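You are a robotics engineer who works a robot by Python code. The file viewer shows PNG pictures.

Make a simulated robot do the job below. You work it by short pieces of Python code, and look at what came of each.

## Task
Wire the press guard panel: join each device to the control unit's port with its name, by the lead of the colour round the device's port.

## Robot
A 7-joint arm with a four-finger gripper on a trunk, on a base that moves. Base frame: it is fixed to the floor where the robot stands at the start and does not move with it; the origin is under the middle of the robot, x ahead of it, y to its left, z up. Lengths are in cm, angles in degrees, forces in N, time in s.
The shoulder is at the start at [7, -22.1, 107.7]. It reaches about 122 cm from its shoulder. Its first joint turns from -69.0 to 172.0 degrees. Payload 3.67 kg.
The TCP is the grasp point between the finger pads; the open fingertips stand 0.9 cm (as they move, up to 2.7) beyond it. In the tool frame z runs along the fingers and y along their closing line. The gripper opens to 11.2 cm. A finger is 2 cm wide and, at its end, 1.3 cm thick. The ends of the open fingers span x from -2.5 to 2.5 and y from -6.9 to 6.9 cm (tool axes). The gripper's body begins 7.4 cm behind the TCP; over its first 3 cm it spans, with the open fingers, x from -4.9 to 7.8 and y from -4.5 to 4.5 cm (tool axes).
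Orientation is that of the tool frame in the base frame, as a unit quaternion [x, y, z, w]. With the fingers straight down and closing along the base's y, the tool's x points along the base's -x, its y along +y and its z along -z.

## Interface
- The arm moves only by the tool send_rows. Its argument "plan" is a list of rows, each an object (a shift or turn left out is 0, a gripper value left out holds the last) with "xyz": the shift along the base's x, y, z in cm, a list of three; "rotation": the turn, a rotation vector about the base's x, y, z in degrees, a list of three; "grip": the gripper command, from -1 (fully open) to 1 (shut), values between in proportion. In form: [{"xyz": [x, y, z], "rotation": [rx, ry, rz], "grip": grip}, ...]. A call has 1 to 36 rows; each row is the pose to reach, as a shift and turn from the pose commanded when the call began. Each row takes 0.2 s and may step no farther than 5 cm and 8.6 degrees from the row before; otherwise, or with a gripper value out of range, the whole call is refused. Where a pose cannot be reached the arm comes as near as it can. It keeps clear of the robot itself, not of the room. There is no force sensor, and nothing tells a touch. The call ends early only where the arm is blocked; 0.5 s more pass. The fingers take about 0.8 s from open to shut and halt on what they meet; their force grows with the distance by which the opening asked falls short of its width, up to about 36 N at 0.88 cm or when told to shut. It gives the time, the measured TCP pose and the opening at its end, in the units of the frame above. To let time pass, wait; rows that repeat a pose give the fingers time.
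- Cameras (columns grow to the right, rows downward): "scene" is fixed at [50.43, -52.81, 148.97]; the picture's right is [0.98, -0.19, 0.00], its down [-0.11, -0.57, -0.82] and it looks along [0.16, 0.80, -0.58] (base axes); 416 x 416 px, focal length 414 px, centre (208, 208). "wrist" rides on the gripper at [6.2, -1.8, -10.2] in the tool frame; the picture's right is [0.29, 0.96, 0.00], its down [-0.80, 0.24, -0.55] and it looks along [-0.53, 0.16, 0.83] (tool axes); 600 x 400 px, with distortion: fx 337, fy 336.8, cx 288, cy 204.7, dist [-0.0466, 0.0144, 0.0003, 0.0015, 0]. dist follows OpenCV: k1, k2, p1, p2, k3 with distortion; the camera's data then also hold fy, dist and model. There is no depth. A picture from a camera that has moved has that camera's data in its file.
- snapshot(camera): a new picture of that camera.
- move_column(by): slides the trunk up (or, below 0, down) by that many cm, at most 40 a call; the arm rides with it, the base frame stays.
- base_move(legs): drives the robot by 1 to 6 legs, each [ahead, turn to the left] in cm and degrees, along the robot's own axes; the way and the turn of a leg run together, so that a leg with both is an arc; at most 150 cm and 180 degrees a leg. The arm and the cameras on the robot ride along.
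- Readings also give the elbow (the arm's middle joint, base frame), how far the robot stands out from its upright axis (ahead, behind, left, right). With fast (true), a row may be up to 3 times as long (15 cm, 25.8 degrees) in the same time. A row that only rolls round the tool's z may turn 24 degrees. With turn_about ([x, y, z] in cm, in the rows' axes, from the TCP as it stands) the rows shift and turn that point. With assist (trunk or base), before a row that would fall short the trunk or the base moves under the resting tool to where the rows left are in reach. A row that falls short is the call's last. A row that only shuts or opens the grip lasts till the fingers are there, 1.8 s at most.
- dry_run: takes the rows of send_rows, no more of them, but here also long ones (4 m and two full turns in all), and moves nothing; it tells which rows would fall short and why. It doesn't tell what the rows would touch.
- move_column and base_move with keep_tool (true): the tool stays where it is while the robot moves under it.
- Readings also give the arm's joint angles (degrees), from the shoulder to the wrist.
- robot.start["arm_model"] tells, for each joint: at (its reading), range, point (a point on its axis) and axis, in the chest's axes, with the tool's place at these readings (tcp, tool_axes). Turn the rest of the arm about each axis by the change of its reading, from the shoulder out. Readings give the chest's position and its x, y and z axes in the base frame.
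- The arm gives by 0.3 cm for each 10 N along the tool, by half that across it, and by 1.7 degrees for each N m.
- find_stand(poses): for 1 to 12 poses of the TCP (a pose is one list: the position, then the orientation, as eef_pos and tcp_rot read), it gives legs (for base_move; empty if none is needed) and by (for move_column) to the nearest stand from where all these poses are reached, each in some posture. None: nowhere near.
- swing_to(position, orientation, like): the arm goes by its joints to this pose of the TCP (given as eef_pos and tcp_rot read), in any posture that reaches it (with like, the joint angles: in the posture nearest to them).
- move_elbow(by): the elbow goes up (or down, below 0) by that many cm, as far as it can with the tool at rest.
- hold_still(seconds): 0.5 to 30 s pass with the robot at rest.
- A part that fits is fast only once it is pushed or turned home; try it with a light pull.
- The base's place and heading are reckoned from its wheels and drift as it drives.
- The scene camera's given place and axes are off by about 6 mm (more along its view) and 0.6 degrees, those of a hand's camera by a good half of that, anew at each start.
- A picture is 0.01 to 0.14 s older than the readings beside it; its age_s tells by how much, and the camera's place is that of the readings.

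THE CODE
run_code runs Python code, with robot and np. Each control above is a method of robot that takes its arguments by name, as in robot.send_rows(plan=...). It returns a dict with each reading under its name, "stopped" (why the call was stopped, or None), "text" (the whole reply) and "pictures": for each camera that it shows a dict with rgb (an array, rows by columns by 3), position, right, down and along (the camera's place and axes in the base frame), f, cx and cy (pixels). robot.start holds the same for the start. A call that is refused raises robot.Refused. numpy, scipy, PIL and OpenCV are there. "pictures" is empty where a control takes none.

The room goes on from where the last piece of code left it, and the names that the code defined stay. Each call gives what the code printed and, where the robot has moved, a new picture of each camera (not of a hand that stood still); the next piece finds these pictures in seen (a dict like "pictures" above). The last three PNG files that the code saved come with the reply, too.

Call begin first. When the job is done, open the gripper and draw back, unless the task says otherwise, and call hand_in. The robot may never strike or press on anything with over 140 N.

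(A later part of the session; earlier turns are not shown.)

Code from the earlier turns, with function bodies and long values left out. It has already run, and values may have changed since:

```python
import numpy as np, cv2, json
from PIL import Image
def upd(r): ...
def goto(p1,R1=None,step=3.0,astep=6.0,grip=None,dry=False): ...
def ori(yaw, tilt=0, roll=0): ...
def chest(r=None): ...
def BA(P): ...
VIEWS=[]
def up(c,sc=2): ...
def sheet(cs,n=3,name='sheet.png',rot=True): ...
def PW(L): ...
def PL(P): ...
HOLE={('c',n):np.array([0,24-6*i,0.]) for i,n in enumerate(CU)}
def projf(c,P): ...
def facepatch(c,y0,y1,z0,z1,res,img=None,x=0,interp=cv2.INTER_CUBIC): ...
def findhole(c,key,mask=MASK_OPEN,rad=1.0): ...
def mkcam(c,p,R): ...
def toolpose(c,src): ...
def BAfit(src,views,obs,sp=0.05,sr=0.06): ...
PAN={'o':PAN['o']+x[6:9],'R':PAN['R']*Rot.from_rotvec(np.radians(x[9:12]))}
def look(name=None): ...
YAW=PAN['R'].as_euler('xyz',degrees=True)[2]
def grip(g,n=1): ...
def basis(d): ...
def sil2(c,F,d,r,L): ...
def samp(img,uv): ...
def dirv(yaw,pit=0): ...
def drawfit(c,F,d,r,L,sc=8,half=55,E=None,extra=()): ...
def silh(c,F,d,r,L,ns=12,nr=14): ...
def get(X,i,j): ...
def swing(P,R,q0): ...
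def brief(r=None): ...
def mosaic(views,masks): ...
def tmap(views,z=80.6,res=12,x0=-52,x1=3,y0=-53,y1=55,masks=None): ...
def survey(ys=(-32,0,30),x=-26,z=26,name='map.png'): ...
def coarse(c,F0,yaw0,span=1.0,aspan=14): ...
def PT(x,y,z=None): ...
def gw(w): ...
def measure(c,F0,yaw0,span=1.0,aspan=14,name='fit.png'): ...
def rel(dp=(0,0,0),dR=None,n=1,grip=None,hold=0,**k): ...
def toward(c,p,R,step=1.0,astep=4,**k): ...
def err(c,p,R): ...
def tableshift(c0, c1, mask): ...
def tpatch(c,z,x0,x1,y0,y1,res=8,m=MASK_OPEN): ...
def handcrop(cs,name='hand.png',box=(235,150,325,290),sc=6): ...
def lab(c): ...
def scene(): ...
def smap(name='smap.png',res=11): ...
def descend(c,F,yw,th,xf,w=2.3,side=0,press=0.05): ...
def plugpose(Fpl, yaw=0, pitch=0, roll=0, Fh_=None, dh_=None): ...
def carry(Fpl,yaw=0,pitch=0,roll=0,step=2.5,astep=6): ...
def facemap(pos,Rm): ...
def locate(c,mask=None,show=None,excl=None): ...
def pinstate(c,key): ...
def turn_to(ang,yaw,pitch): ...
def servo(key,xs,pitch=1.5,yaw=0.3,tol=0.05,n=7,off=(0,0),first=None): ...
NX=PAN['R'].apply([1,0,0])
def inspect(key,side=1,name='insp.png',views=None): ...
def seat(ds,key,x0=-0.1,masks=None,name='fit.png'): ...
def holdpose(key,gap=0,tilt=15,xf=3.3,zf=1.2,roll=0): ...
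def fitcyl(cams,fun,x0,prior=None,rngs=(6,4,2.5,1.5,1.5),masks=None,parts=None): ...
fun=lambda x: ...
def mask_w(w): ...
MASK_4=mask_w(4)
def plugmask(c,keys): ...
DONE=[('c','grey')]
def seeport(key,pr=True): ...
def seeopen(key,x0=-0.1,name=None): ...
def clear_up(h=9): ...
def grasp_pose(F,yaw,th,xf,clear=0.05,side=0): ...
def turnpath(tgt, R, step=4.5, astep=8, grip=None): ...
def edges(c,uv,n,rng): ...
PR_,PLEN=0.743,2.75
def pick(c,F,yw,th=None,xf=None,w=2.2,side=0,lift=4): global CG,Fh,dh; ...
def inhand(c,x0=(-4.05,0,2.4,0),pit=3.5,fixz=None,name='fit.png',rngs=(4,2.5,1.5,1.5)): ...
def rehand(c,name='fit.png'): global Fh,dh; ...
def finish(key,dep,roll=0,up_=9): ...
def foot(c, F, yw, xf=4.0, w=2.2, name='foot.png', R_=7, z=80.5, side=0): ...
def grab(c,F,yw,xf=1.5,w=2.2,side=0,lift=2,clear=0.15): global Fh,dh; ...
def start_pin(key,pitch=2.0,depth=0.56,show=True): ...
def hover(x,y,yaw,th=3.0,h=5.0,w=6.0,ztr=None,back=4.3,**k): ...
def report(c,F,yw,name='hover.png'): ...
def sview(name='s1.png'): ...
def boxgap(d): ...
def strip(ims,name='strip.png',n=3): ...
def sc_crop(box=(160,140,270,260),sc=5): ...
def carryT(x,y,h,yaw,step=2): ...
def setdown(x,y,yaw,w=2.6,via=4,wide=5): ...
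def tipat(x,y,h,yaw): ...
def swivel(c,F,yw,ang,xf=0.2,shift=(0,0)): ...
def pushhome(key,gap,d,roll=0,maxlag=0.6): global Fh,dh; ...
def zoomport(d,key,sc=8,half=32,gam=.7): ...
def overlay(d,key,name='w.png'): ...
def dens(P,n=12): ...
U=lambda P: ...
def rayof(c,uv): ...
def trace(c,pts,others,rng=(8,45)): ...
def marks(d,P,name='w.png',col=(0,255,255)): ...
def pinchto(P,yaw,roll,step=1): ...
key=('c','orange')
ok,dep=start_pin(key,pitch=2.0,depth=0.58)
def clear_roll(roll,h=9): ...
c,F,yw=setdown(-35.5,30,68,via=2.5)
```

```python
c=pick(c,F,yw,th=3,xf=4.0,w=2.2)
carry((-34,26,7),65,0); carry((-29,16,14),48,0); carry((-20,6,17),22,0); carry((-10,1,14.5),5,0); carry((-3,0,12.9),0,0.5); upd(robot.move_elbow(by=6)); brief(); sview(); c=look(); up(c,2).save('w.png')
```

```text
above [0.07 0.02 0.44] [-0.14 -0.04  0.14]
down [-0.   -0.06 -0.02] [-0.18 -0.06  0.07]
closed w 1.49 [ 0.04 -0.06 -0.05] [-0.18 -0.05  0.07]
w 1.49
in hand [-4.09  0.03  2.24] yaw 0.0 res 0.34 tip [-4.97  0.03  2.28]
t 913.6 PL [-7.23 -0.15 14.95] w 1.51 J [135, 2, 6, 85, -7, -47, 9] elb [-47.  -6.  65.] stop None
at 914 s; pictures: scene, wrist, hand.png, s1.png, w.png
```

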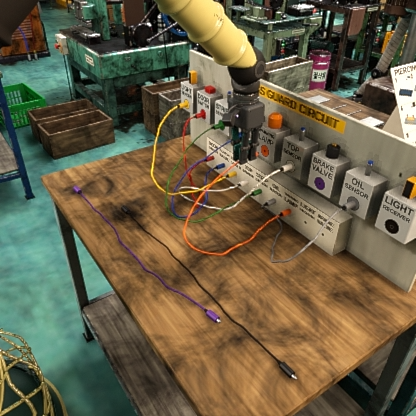

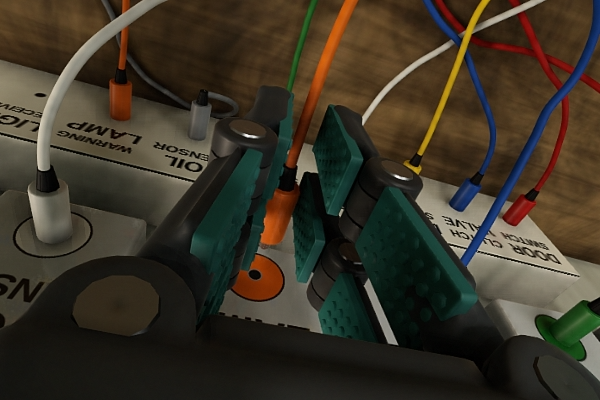

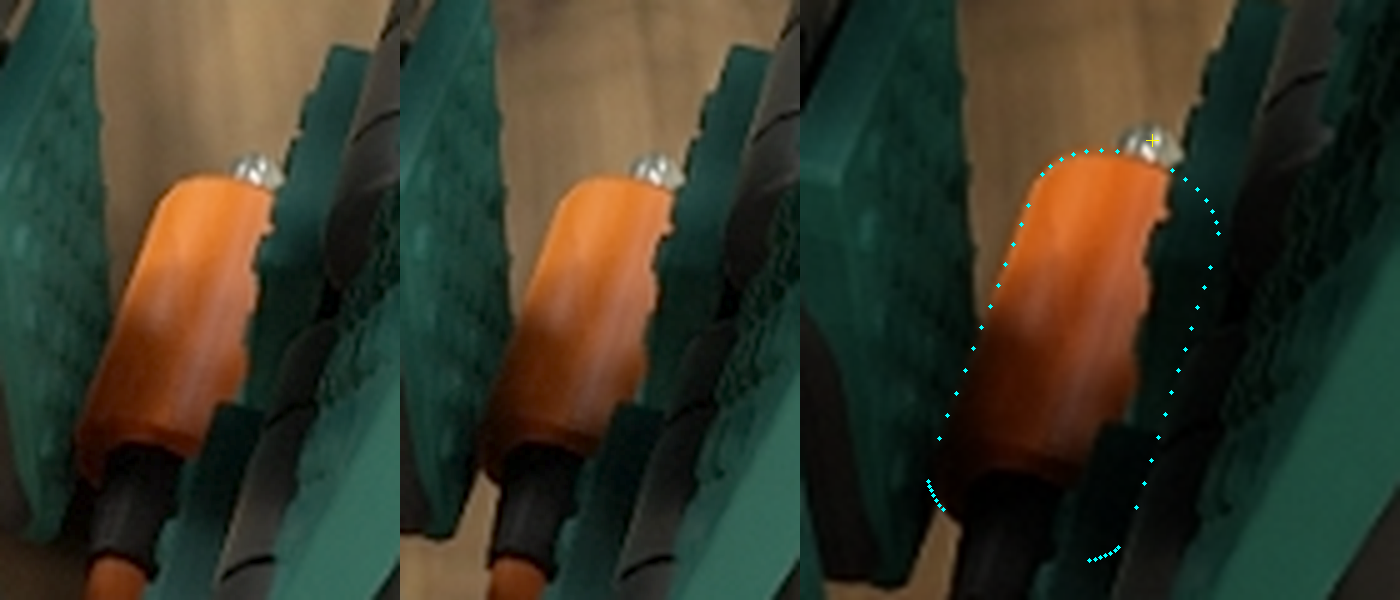

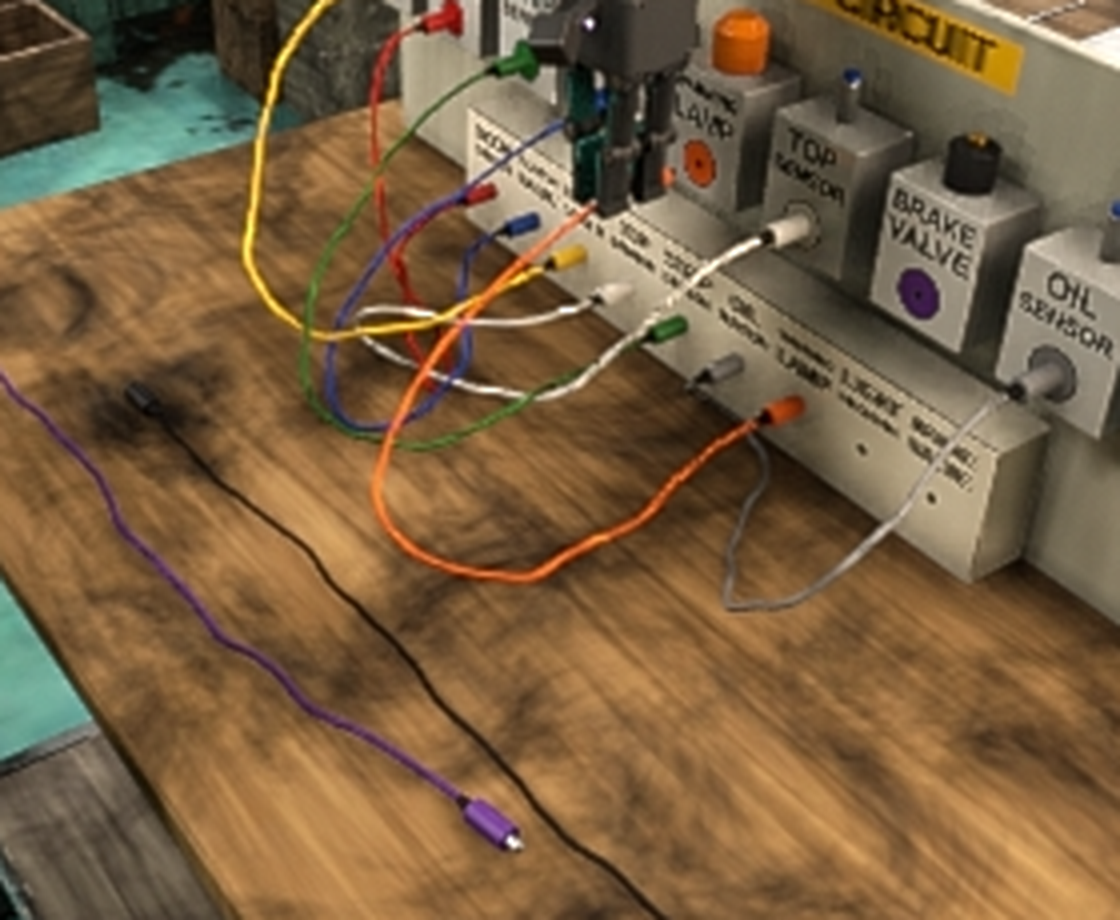

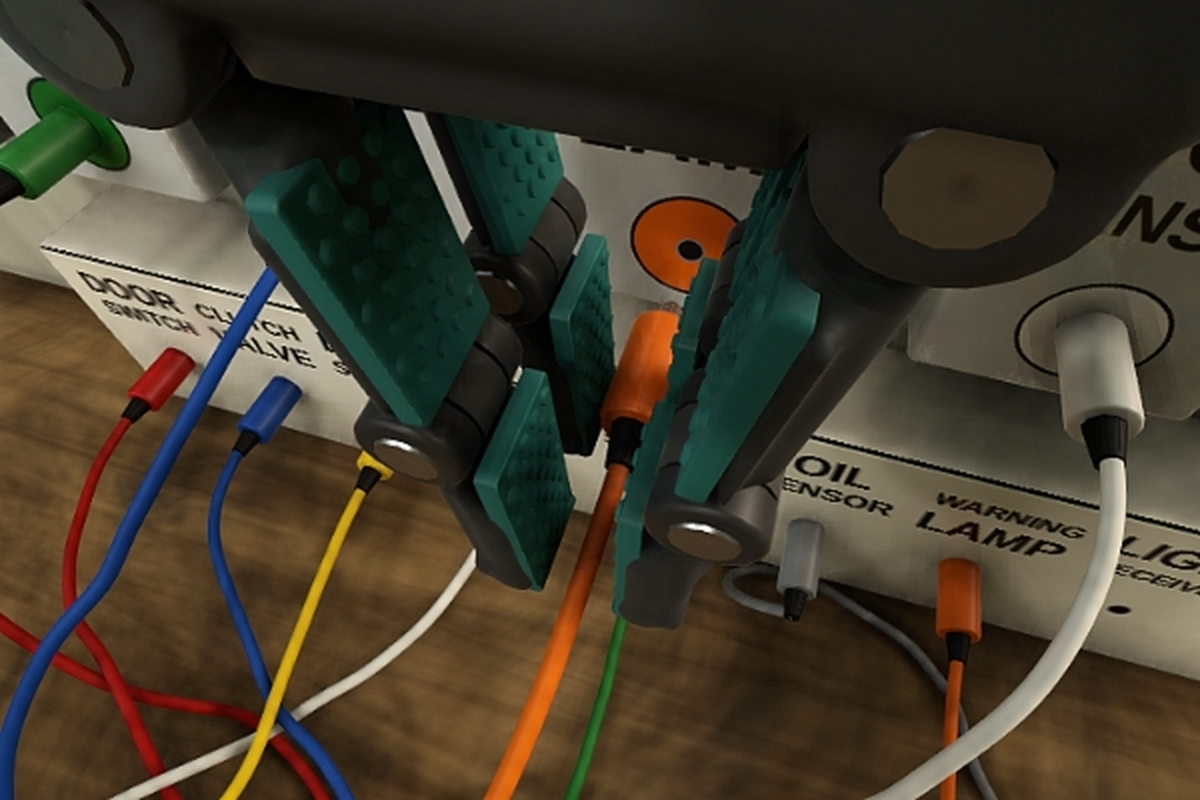

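```python
key=('d','orange'); ok,dep=start_pin(key,pitch=1.8,depth=0.58); print(ok,dep); brief()
if ok: d,x=finish(key,dep)
```

```text
in hand [-4.09  0.03  2.24] yaw 0.0 res 0.18 tip [-4.97  0.03  2.28]
tip [-2.24 -0.1   0.09] yaw/pitch [0.3 0.7] ncc 0.92 corr [-0.05  0.02 -0.01] sd 0.009 w 1.51
tip [-0.32  0.02 -0.05] yaw/pitch [-0.2  1.6] ncc 0.91 corr [-0.14 -0.07  0.06] sd 0.007 w 1.51
  cmd 0.2 tip [ 0.2  -0.01 -0.1 ] [-0.2  1.5]
  cmd 0.5 tip [ 0.36 -0.01 -0.09] [-0.3  1.4]
  cmd 0.7 tip [ 0.4  0.  -0.1] [-0.6  1.4]
  cmd 0.83 tip [ 0.47  0.01 -0.1 ] [-0.5  1.1]
  cmd 0.95 tip [ 0.53  0.   -0.1 ] [-0.4  1.2]
  cmd 1.07 tip [ 0.69  0.   -0.09] [-0.4  1.3]
box above
in hand [-4.11  0.03  2.24] yaw 0.0 res 0.22 tip [-4.99  0.03  2.28]
depth 0.71
True 0.7136032569286466
t 919.9 PL [-4.36  0.11 14.72] w 1.46 J [133, 1, 5, 81, -7, -48, 9] elb [-46.  -5.  63.] stop None
seat ('d', 'orange') gap 0.257 yaw,pitch [-0.1  1.4] yz [ 0.   -0.02] res 0.13
held [-3.38  0.    1.23] w 1.43
  cmd 1.18 tip [ 0.83 -0.01  0.  ]
  cmd 1.31 tip [ 0.83 -0.01  0.  ]
light pull gave 0.001
seat ('d', 'orange') gap 0.019 yaw,pitch [-0.2  1.2] yz [ 0.01 -0.02] res 0.13
at 927 s; pictures: scene, wrist, hand.png, seat.png
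```

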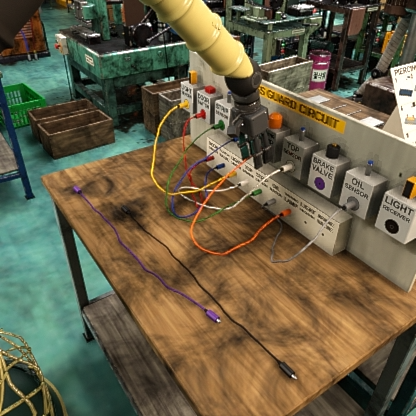

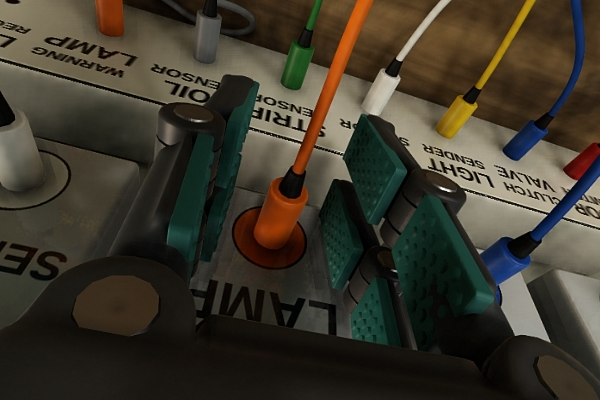

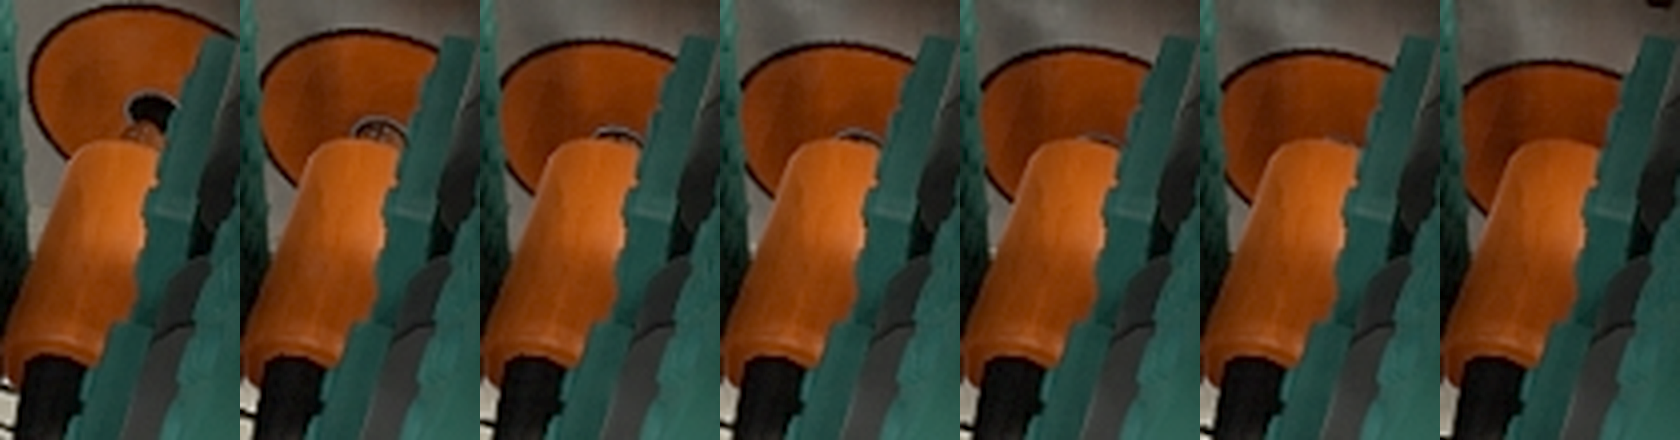

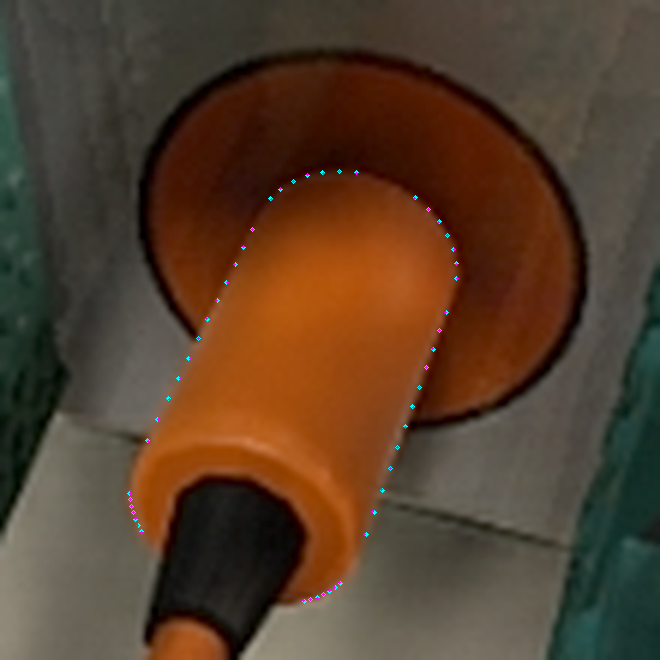

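```python
clear_up(6); goto(PW((-22,-12,24)),ori(YAW-15,3)); goto(PW((-32,-40,15)),ori(YAW-85,3),grip=gw(6)); brief()
c,F,yw=hover(-31.4,-46.9,-88,span=2,aspan=20); up(c,2).save('w.png')
```

```text
t 933.9 PL [-31.83 -40.12  14.63] w 5.98 J [148, 11, -33, 109, 11, -38, 44] elb [-57. -17.  72.] stop None
t 935.1 PL [-31.78 -42.33   3.15] w 5.98 J [138, 18, -31, 107, 13, -28, 44] elb [-51. -23.  65.] stop None
plug [-31.46 -46.7 ] yaw -87.4 res 0.22 score 13.6
at 935 s; pictures: scene, wrist, hover.png, w.png
```

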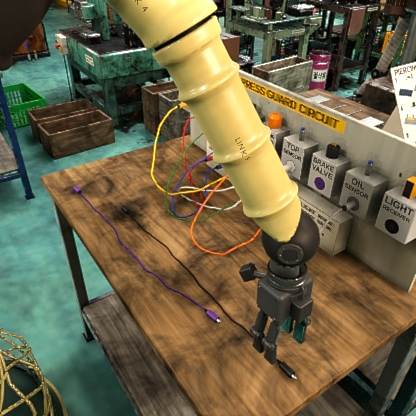

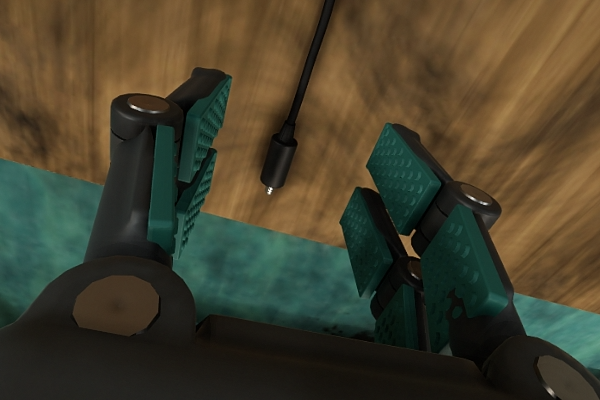

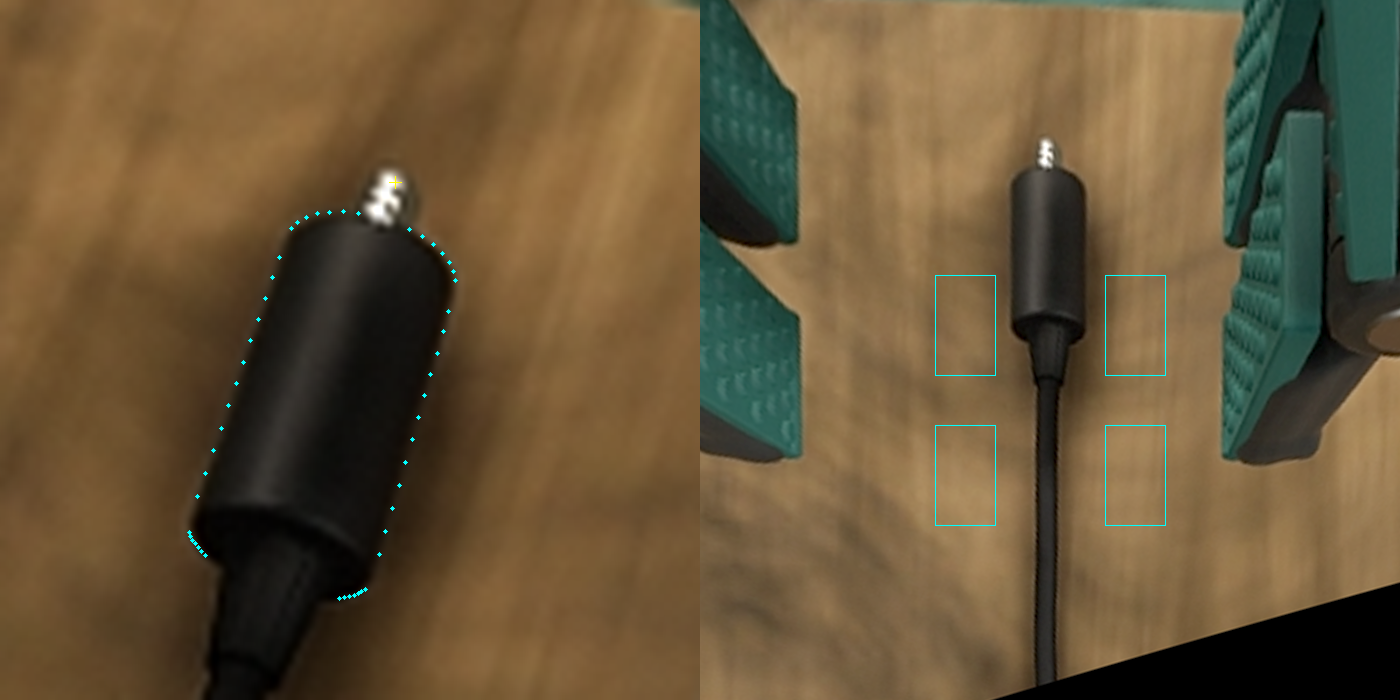

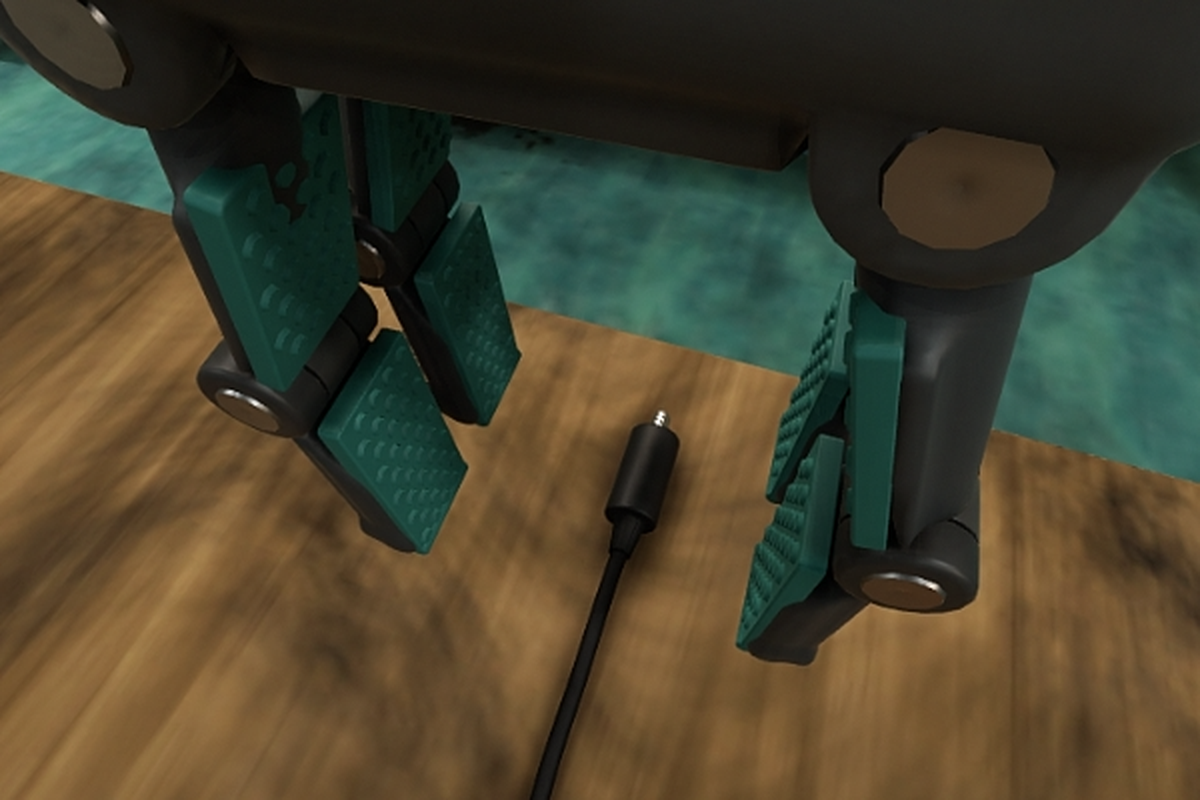

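```python
c=pick(c,F,yw,th=3,xf=4.0,w=2.2); key=('c','black')
carry((-30,-44,6),-80,0); carry((-26,-36,12),-62,0); carry((-21,-25,12),-38,0); carry((-13,-19.5,7),-15,1); carry((-6,-18.3,2.5),-3,2,step=2); carry((-2.5,-18,0),0,2,step=1.5); brief(); sview()
c=look(); rehand(c,'fit.png'); d,tip,ang=seeport(key); print(boxgap(d))
```

```text
above [ 0.05 -0.03  0.34] [0.07 0.31 0.23]
down [0.   0.12 0.09] [ 0.27 -0.27  0.37]
closed w 1.5 [ 0.05  0.12 -0.06] [ 0.26 -0.26 -0.2 ]
w 1.5
in hand [-4.15  0.03  2.24] yaw 0.0 res 0.34 tip [-5.03  0.03  2.28]
t 949.1 PL [ -6.87 -17.88   1.96] w 1.48 J [126, 14, 0, 84, -13, -37, 0] elb [-43. -17.  58.] stop None
in hand [-4.1   0.03  2.24] yaw 0.0 res 0.55 tip [-4.98  0.03  2.28]
tip [-1.78  0.17  0.13] yaw/pitch [0.1 2. ] ncc 0.91 corr [-0.05  0.01  0.07] sd 0.03 w 1.48
2.73
at 949 s; pictures: scene, wrist, hand.png, s1.png, fit.png
```

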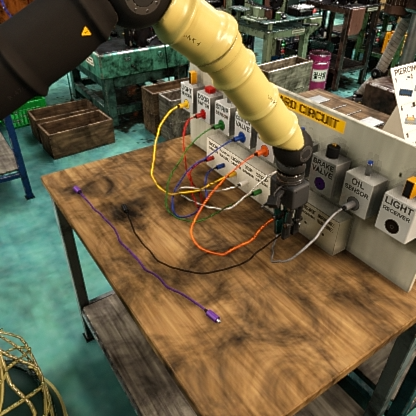

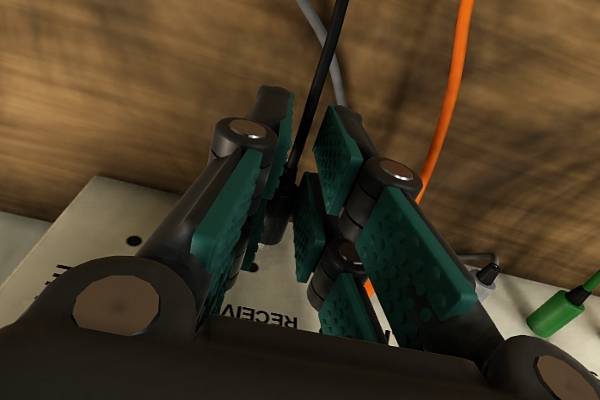

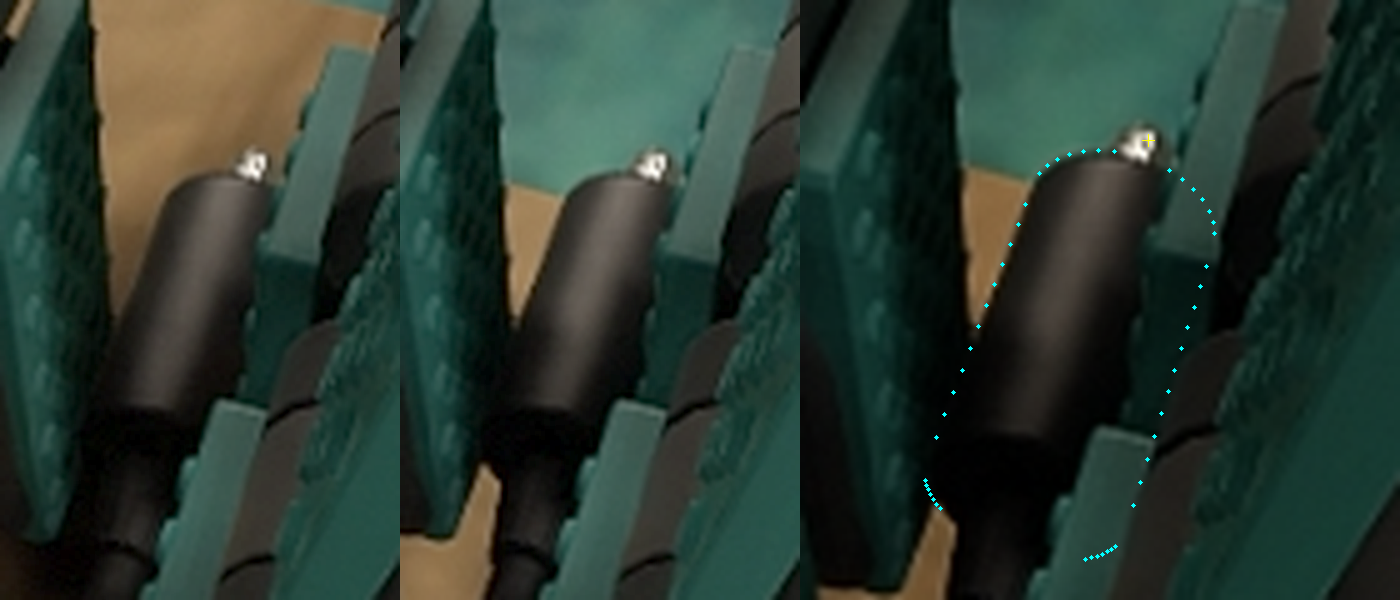

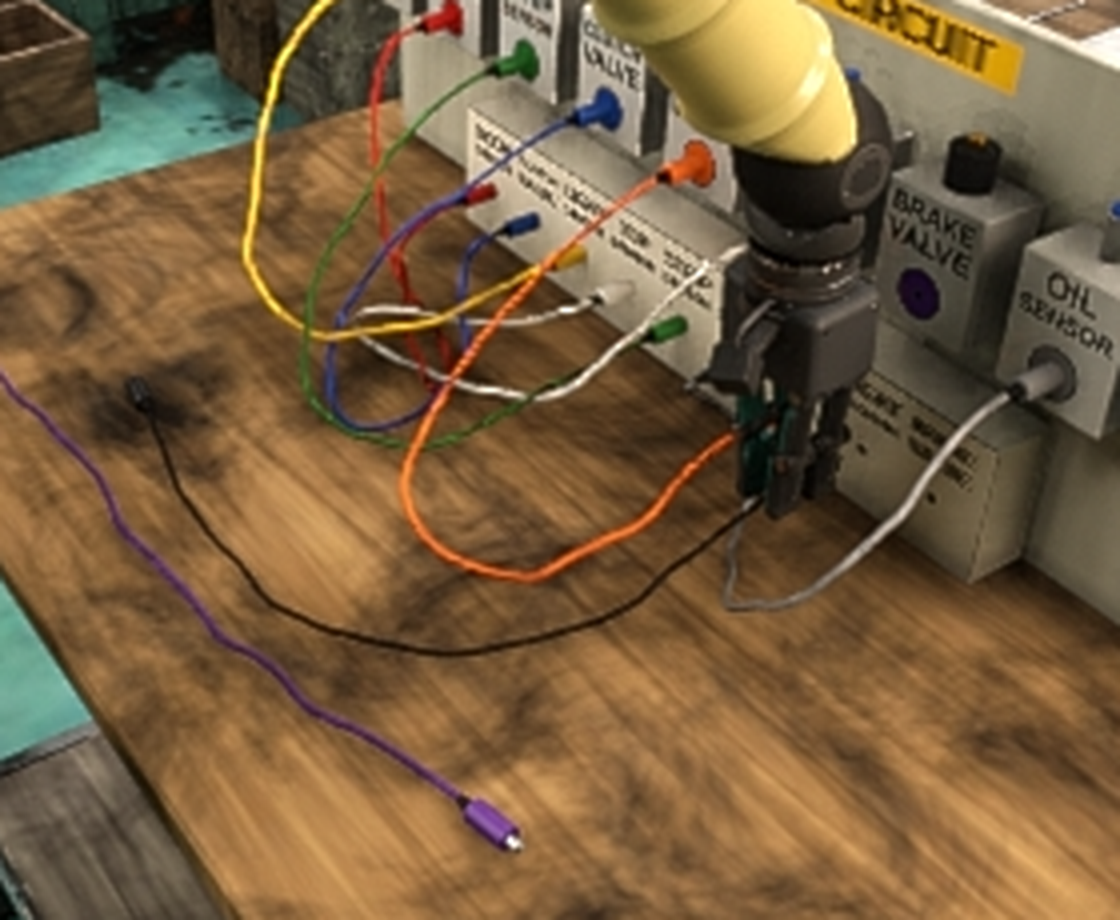

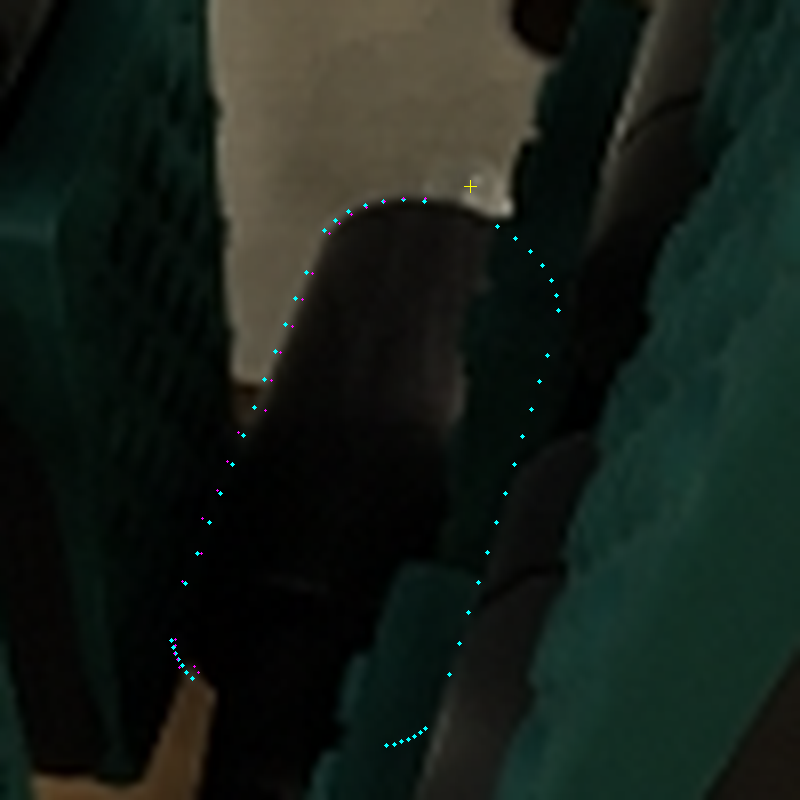

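```python
ok,dep=start_pin(key,pitch=2.0,depth=0.58); print(ok,dep); brief()
if ok: d,x=finish(key,dep)
```

```text
in hand [-4.11  0.03  2.24] yaw 0.0 res 0.74 tip [-4.98  0.03  2.28]
tip [-1.77  0.17  0.13] yaw/pitch [0.1 2. ] ncc 0.92 corr [-0.05  0.01  0.07] sd 0.03 w 1.48
tip [-0.3  -0.17 -0.03] yaw/pitch [0.1 2. ] ncc 0.92 corr [-0.1  -0.09  0.14] sd 0.018 w 1.48
tip [-0.27  0.03  0.04] yaw/pitch [0.1 2. ] ncc 0.93 corr [-0.09 -0.06  0.05] sd 0.016 w 1.48
  cmd 0.2 tip [ 0.08  0.02 -0.01] [0.1 1.9]
  cmd 0.5 tip [ 0.27  0.02 -0.01] [-0.3  1.9]
  cmd 0.7 tip [ 0.38  0.02 -0.01] [-0.1  1.8]
  cmd 0.83 tip [ 0.45  0.02 -0.01] [-0.1  1.8]
  cmd 0.95 tip [ 0.69  0.02 -0.01] [-0.1  1.9]
box 0.27
in hand [-4.11  0.03  2.24] yaw -0.0 res 0.71 tip [-4.99  0.03  2.28]
depth 0.69
True 0.6940844343322404
t 955.1 PL [ -4.31 -17.94   1.85] w 1.48 J [124, 14, 1, 80, -12, -40, 0] elb [-42. -17.  56.] stop None
seat ('c', 'black') gap 0.272 yaw,pitch [ 0.2 -1.9] yz [-0.01 -0.01] res 0.2
held [-3.35  0.02  1.18] w 1.44
  cmd 1.18 tip [ 0.77 -0.   -0.  ]
  cmd 1.31 tip [ 0.76 -0.    0.  ]
  cmd 1.44 tip [0.76 0.   0.  ]
light pull gave -0.004
seat ('c', 'black') gap 0.111 yaw,pitch [ 0.7 -2.6] yz [-0.01 -0.02] res 0.29
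at 964 s; pictures: scene, wrist, hand.png, seat.png
```

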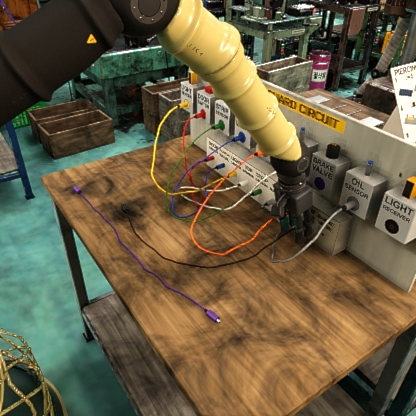

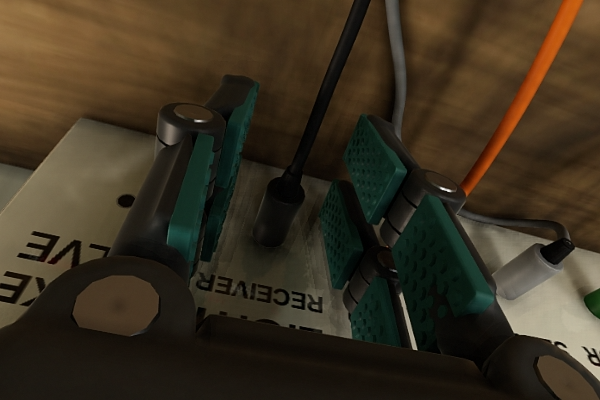

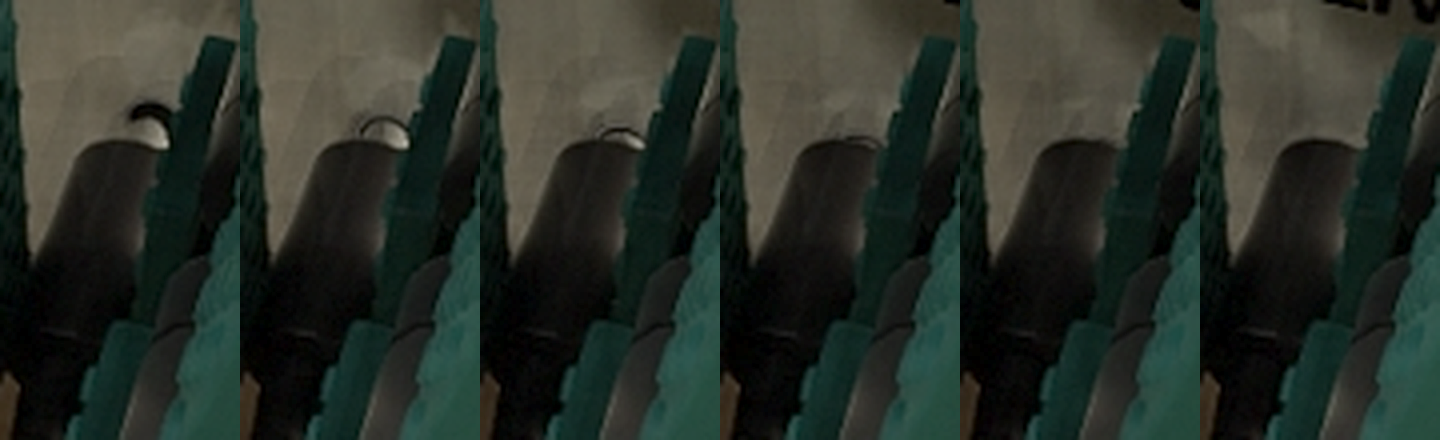

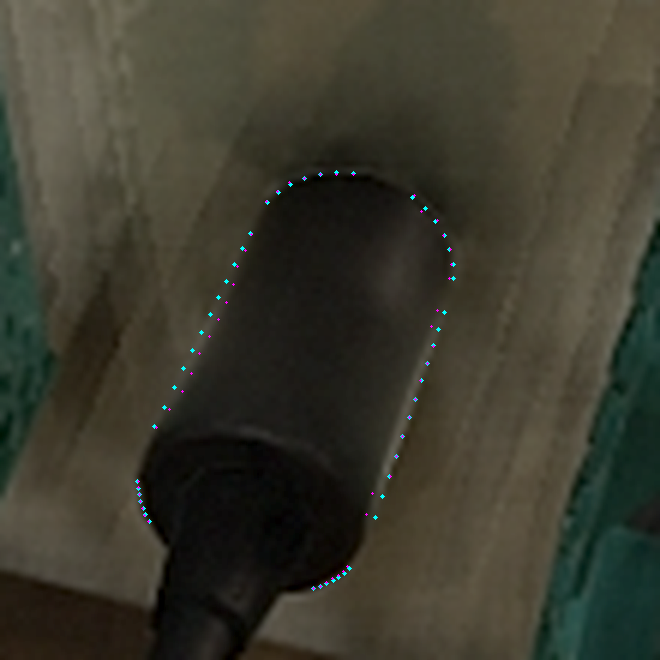

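```python
def nominal(d,key,sc=8,half=42,gam=.6): return (255*(drawfit(d,PW(HOLE[key]),NX,PR_,PLEN,sc=sc,half=half)/255.)**gam).astype(np.uint8)
dblk=d
vg=[v for v in VIEWS if np.linalg.norm(PL(v['tp'])-[-3.5,0,0.3])<0.6 and v['w']>3.5][-1]; vg=locate(vg,MASK_4,excl=plugmask(vg,DONE))
Image.fromarray(np.hstack([nominal(dblk,('c','black')),nominal(vg,('c','green'))])).save('z.png'); print(dblk['corr'],dblk['sd'],vg['corr'],vg['sd'])
```

```text
Traceback (most recent call last):
  File "code131", line 4, in <module>
    vg=[v for v in VIEWS if np.linalg.norm(PL(v['tp'])-[-3.5,0,0.3])<0.6 and v['w']>3.5][-1]; vg=locate(vg,MASK_4,excl=plugmask(vg,DONE))
                                              ~^^^^^^
KeyError: 'tp'
at 964 s; pictures: none, as the robot has not moved
```

```python
vg=[v for v in VIEWS if 'tp' in v and np.linalg.norm(PL(v['tp'])-[-3.5,0,0.3])<0.6 and v['w']>3.5][-1]; vg=locate(vg,MASK_4,excl=plugmask(vg,DONE))
Image.fromarray(np.hstack([nominal(dblk,('c','black')),nominal(vg,('c','green'))])).save('z.png'); print(dblk['corr'],dblk['sd'],vg['corr'],vg['sd'])
```

```text
[-0.09 -0.08  0.03 -0.   -0.01 -0.01] [0.01 0.01 0.01 0.05 0.07 0.05] [-0.05 -0.02 -0.01  0.03 -0.01 -0.01] [0.01 0.01 0.01 0.05 0.07 0.06]
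at 964 s; pictures: z.png
```

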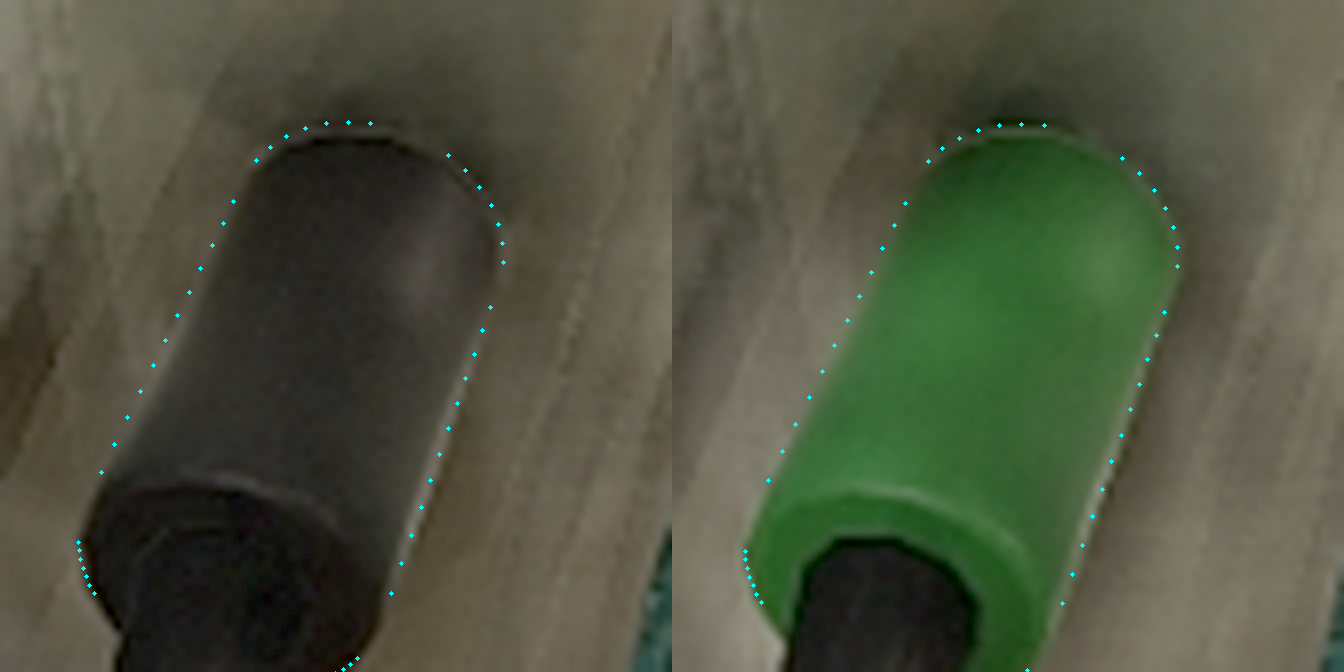

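```python
clear_up(9); goto(PW((-16,-19,20)),ori(YAW,5)); goto(PW((-30,-8,22)),ori(YAW+25,3)); goto(PW((-36,15,15)),ori(YAW+70,3),grip=gw(6)); upd(robot.move_elbow(by=8)); smap()
c,F,yw=hover(-34,19.5,72,span=2.5,aspan=30); up(c,2).save('w.png')
```

```text
t 973.7 PL [-35.09  15.5    3.19] w 5.99 J [142, -7, 19, 122, -14, -19, -38] elb [-52.   2.  69.] stop None
plug [-31.15  19.65] yaw 83.0 res 0.61 score 5.9
at 974 s; pictures: scene, wrist, smap.png, hover.png, w.png
```

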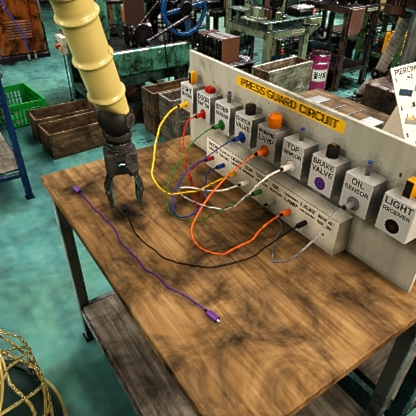

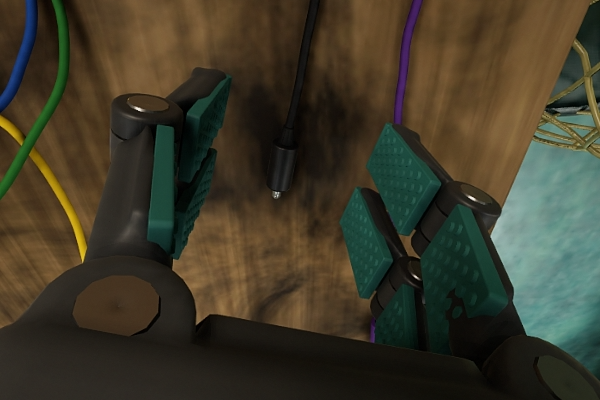

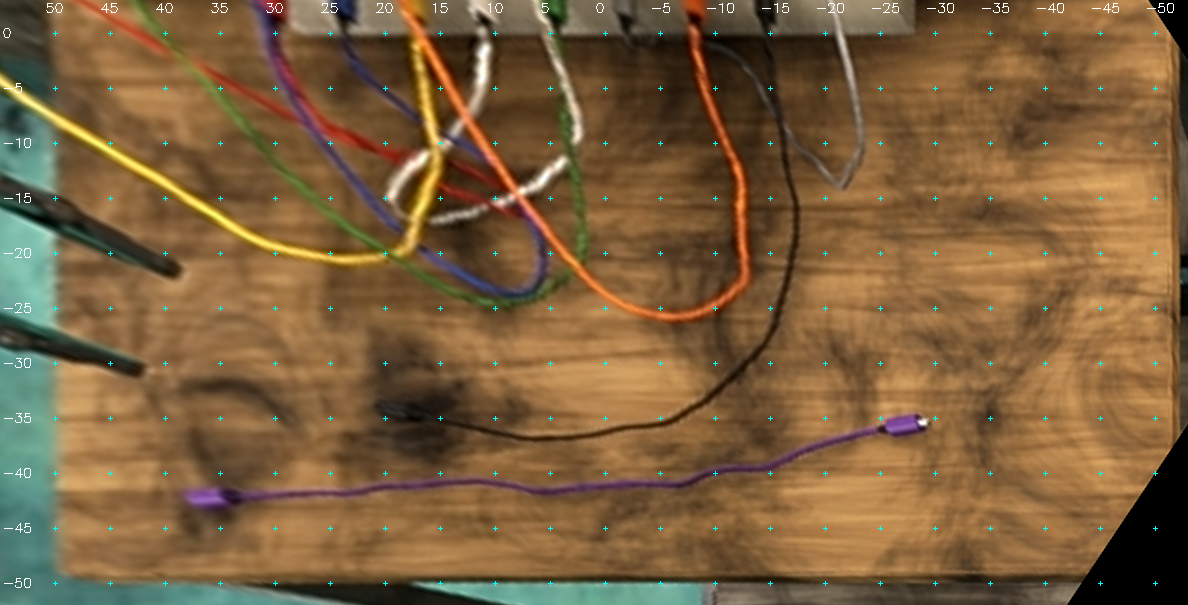

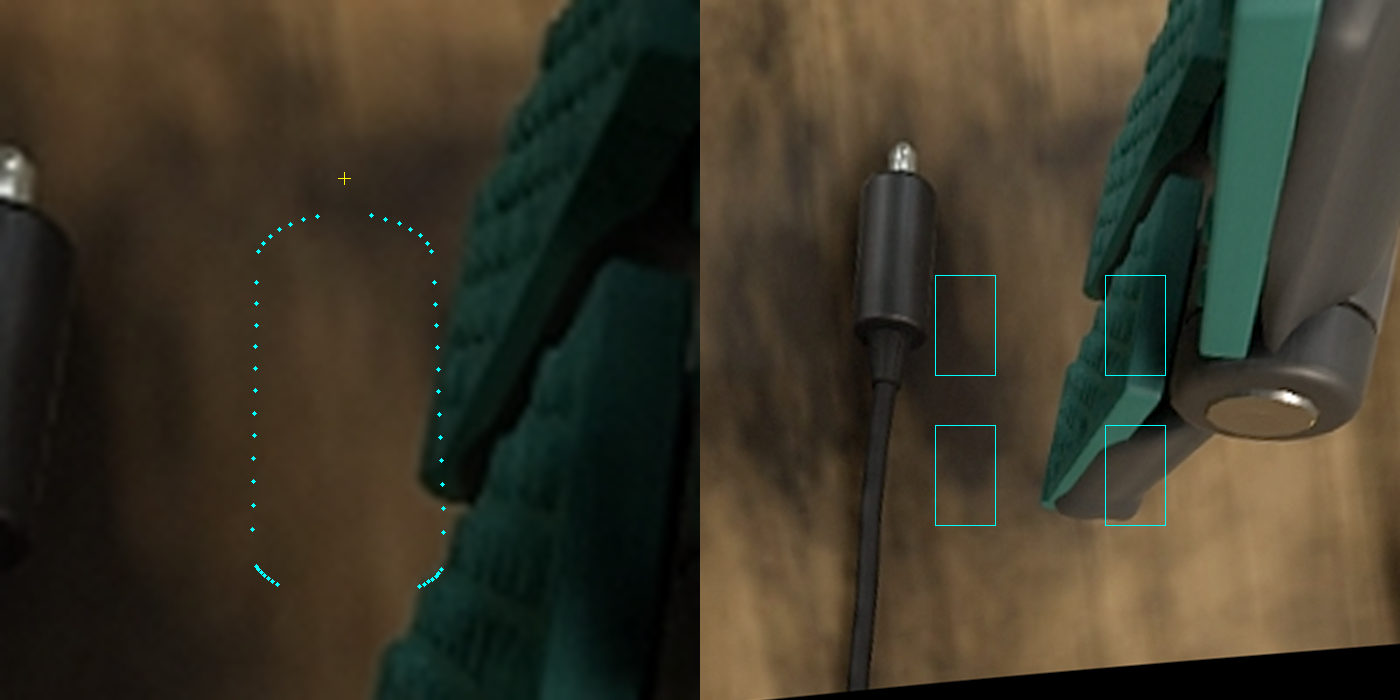

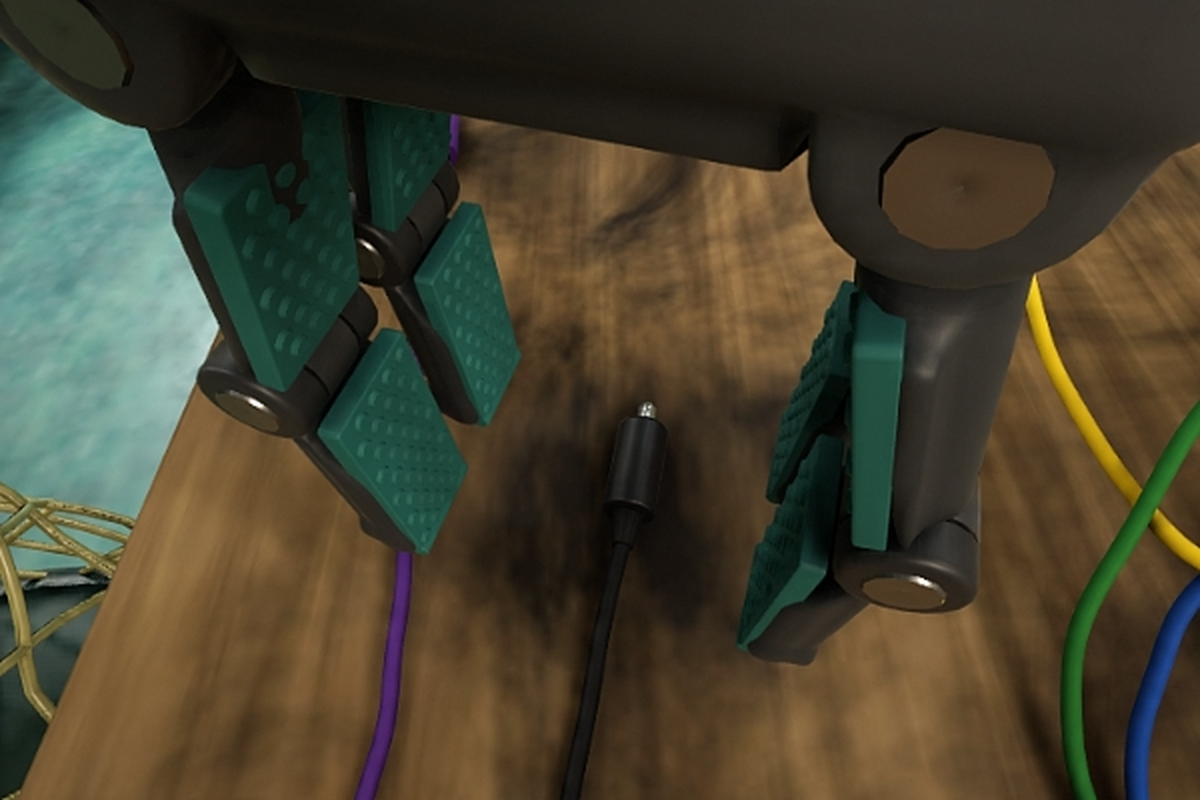

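```python
F,yw=measure(c,PT(-34.05,19.9),YAW+79,span=0.3,aspan=4,name=None); report(c,F,yw)
```

```text
plug [-34.1   20.32] yaw 80.0 res 0.46 score 4.8
at 974 s; pictures: hover.png
```

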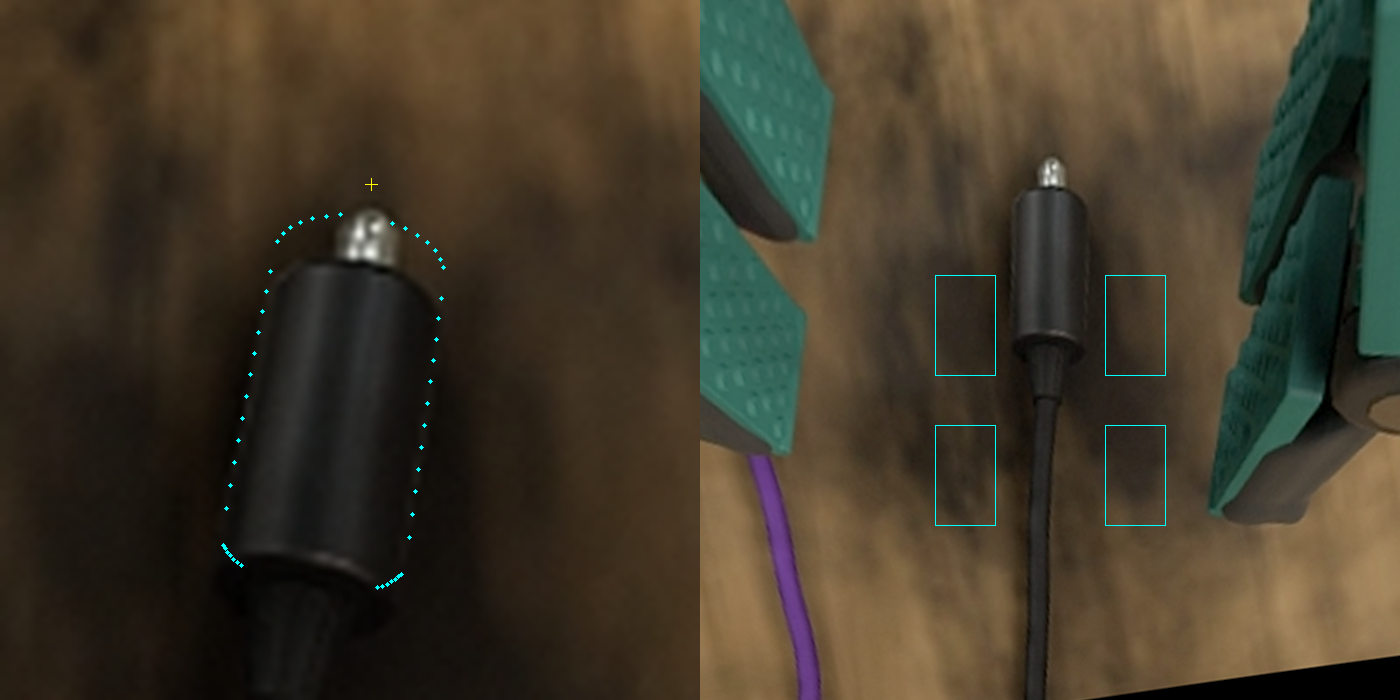

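```python
F=F-dirv(yw)*0.42; yw=yw-0.7; report(c,F,yw)
c=pick(c,F,yw,th=3,xf=4.0,w=2.3)
```

```text
above [-0.12 -0.01  0.32] [0.18 0.19 0.16]
down [-0.07  0.02 -0.  ] [-0.13 -0.16 -0.29]
closed w 1.51 [-0.04  0.   -0.03] [-0.17 -0.15 -0.37]
w 1.51
in hand [-4.05  0.02  2.24] yaw 0.1 res 0.4 tip [-4.93  0.03  2.28]
at 980 s; pictures: scene, wrist, hover.png, hand.png
```

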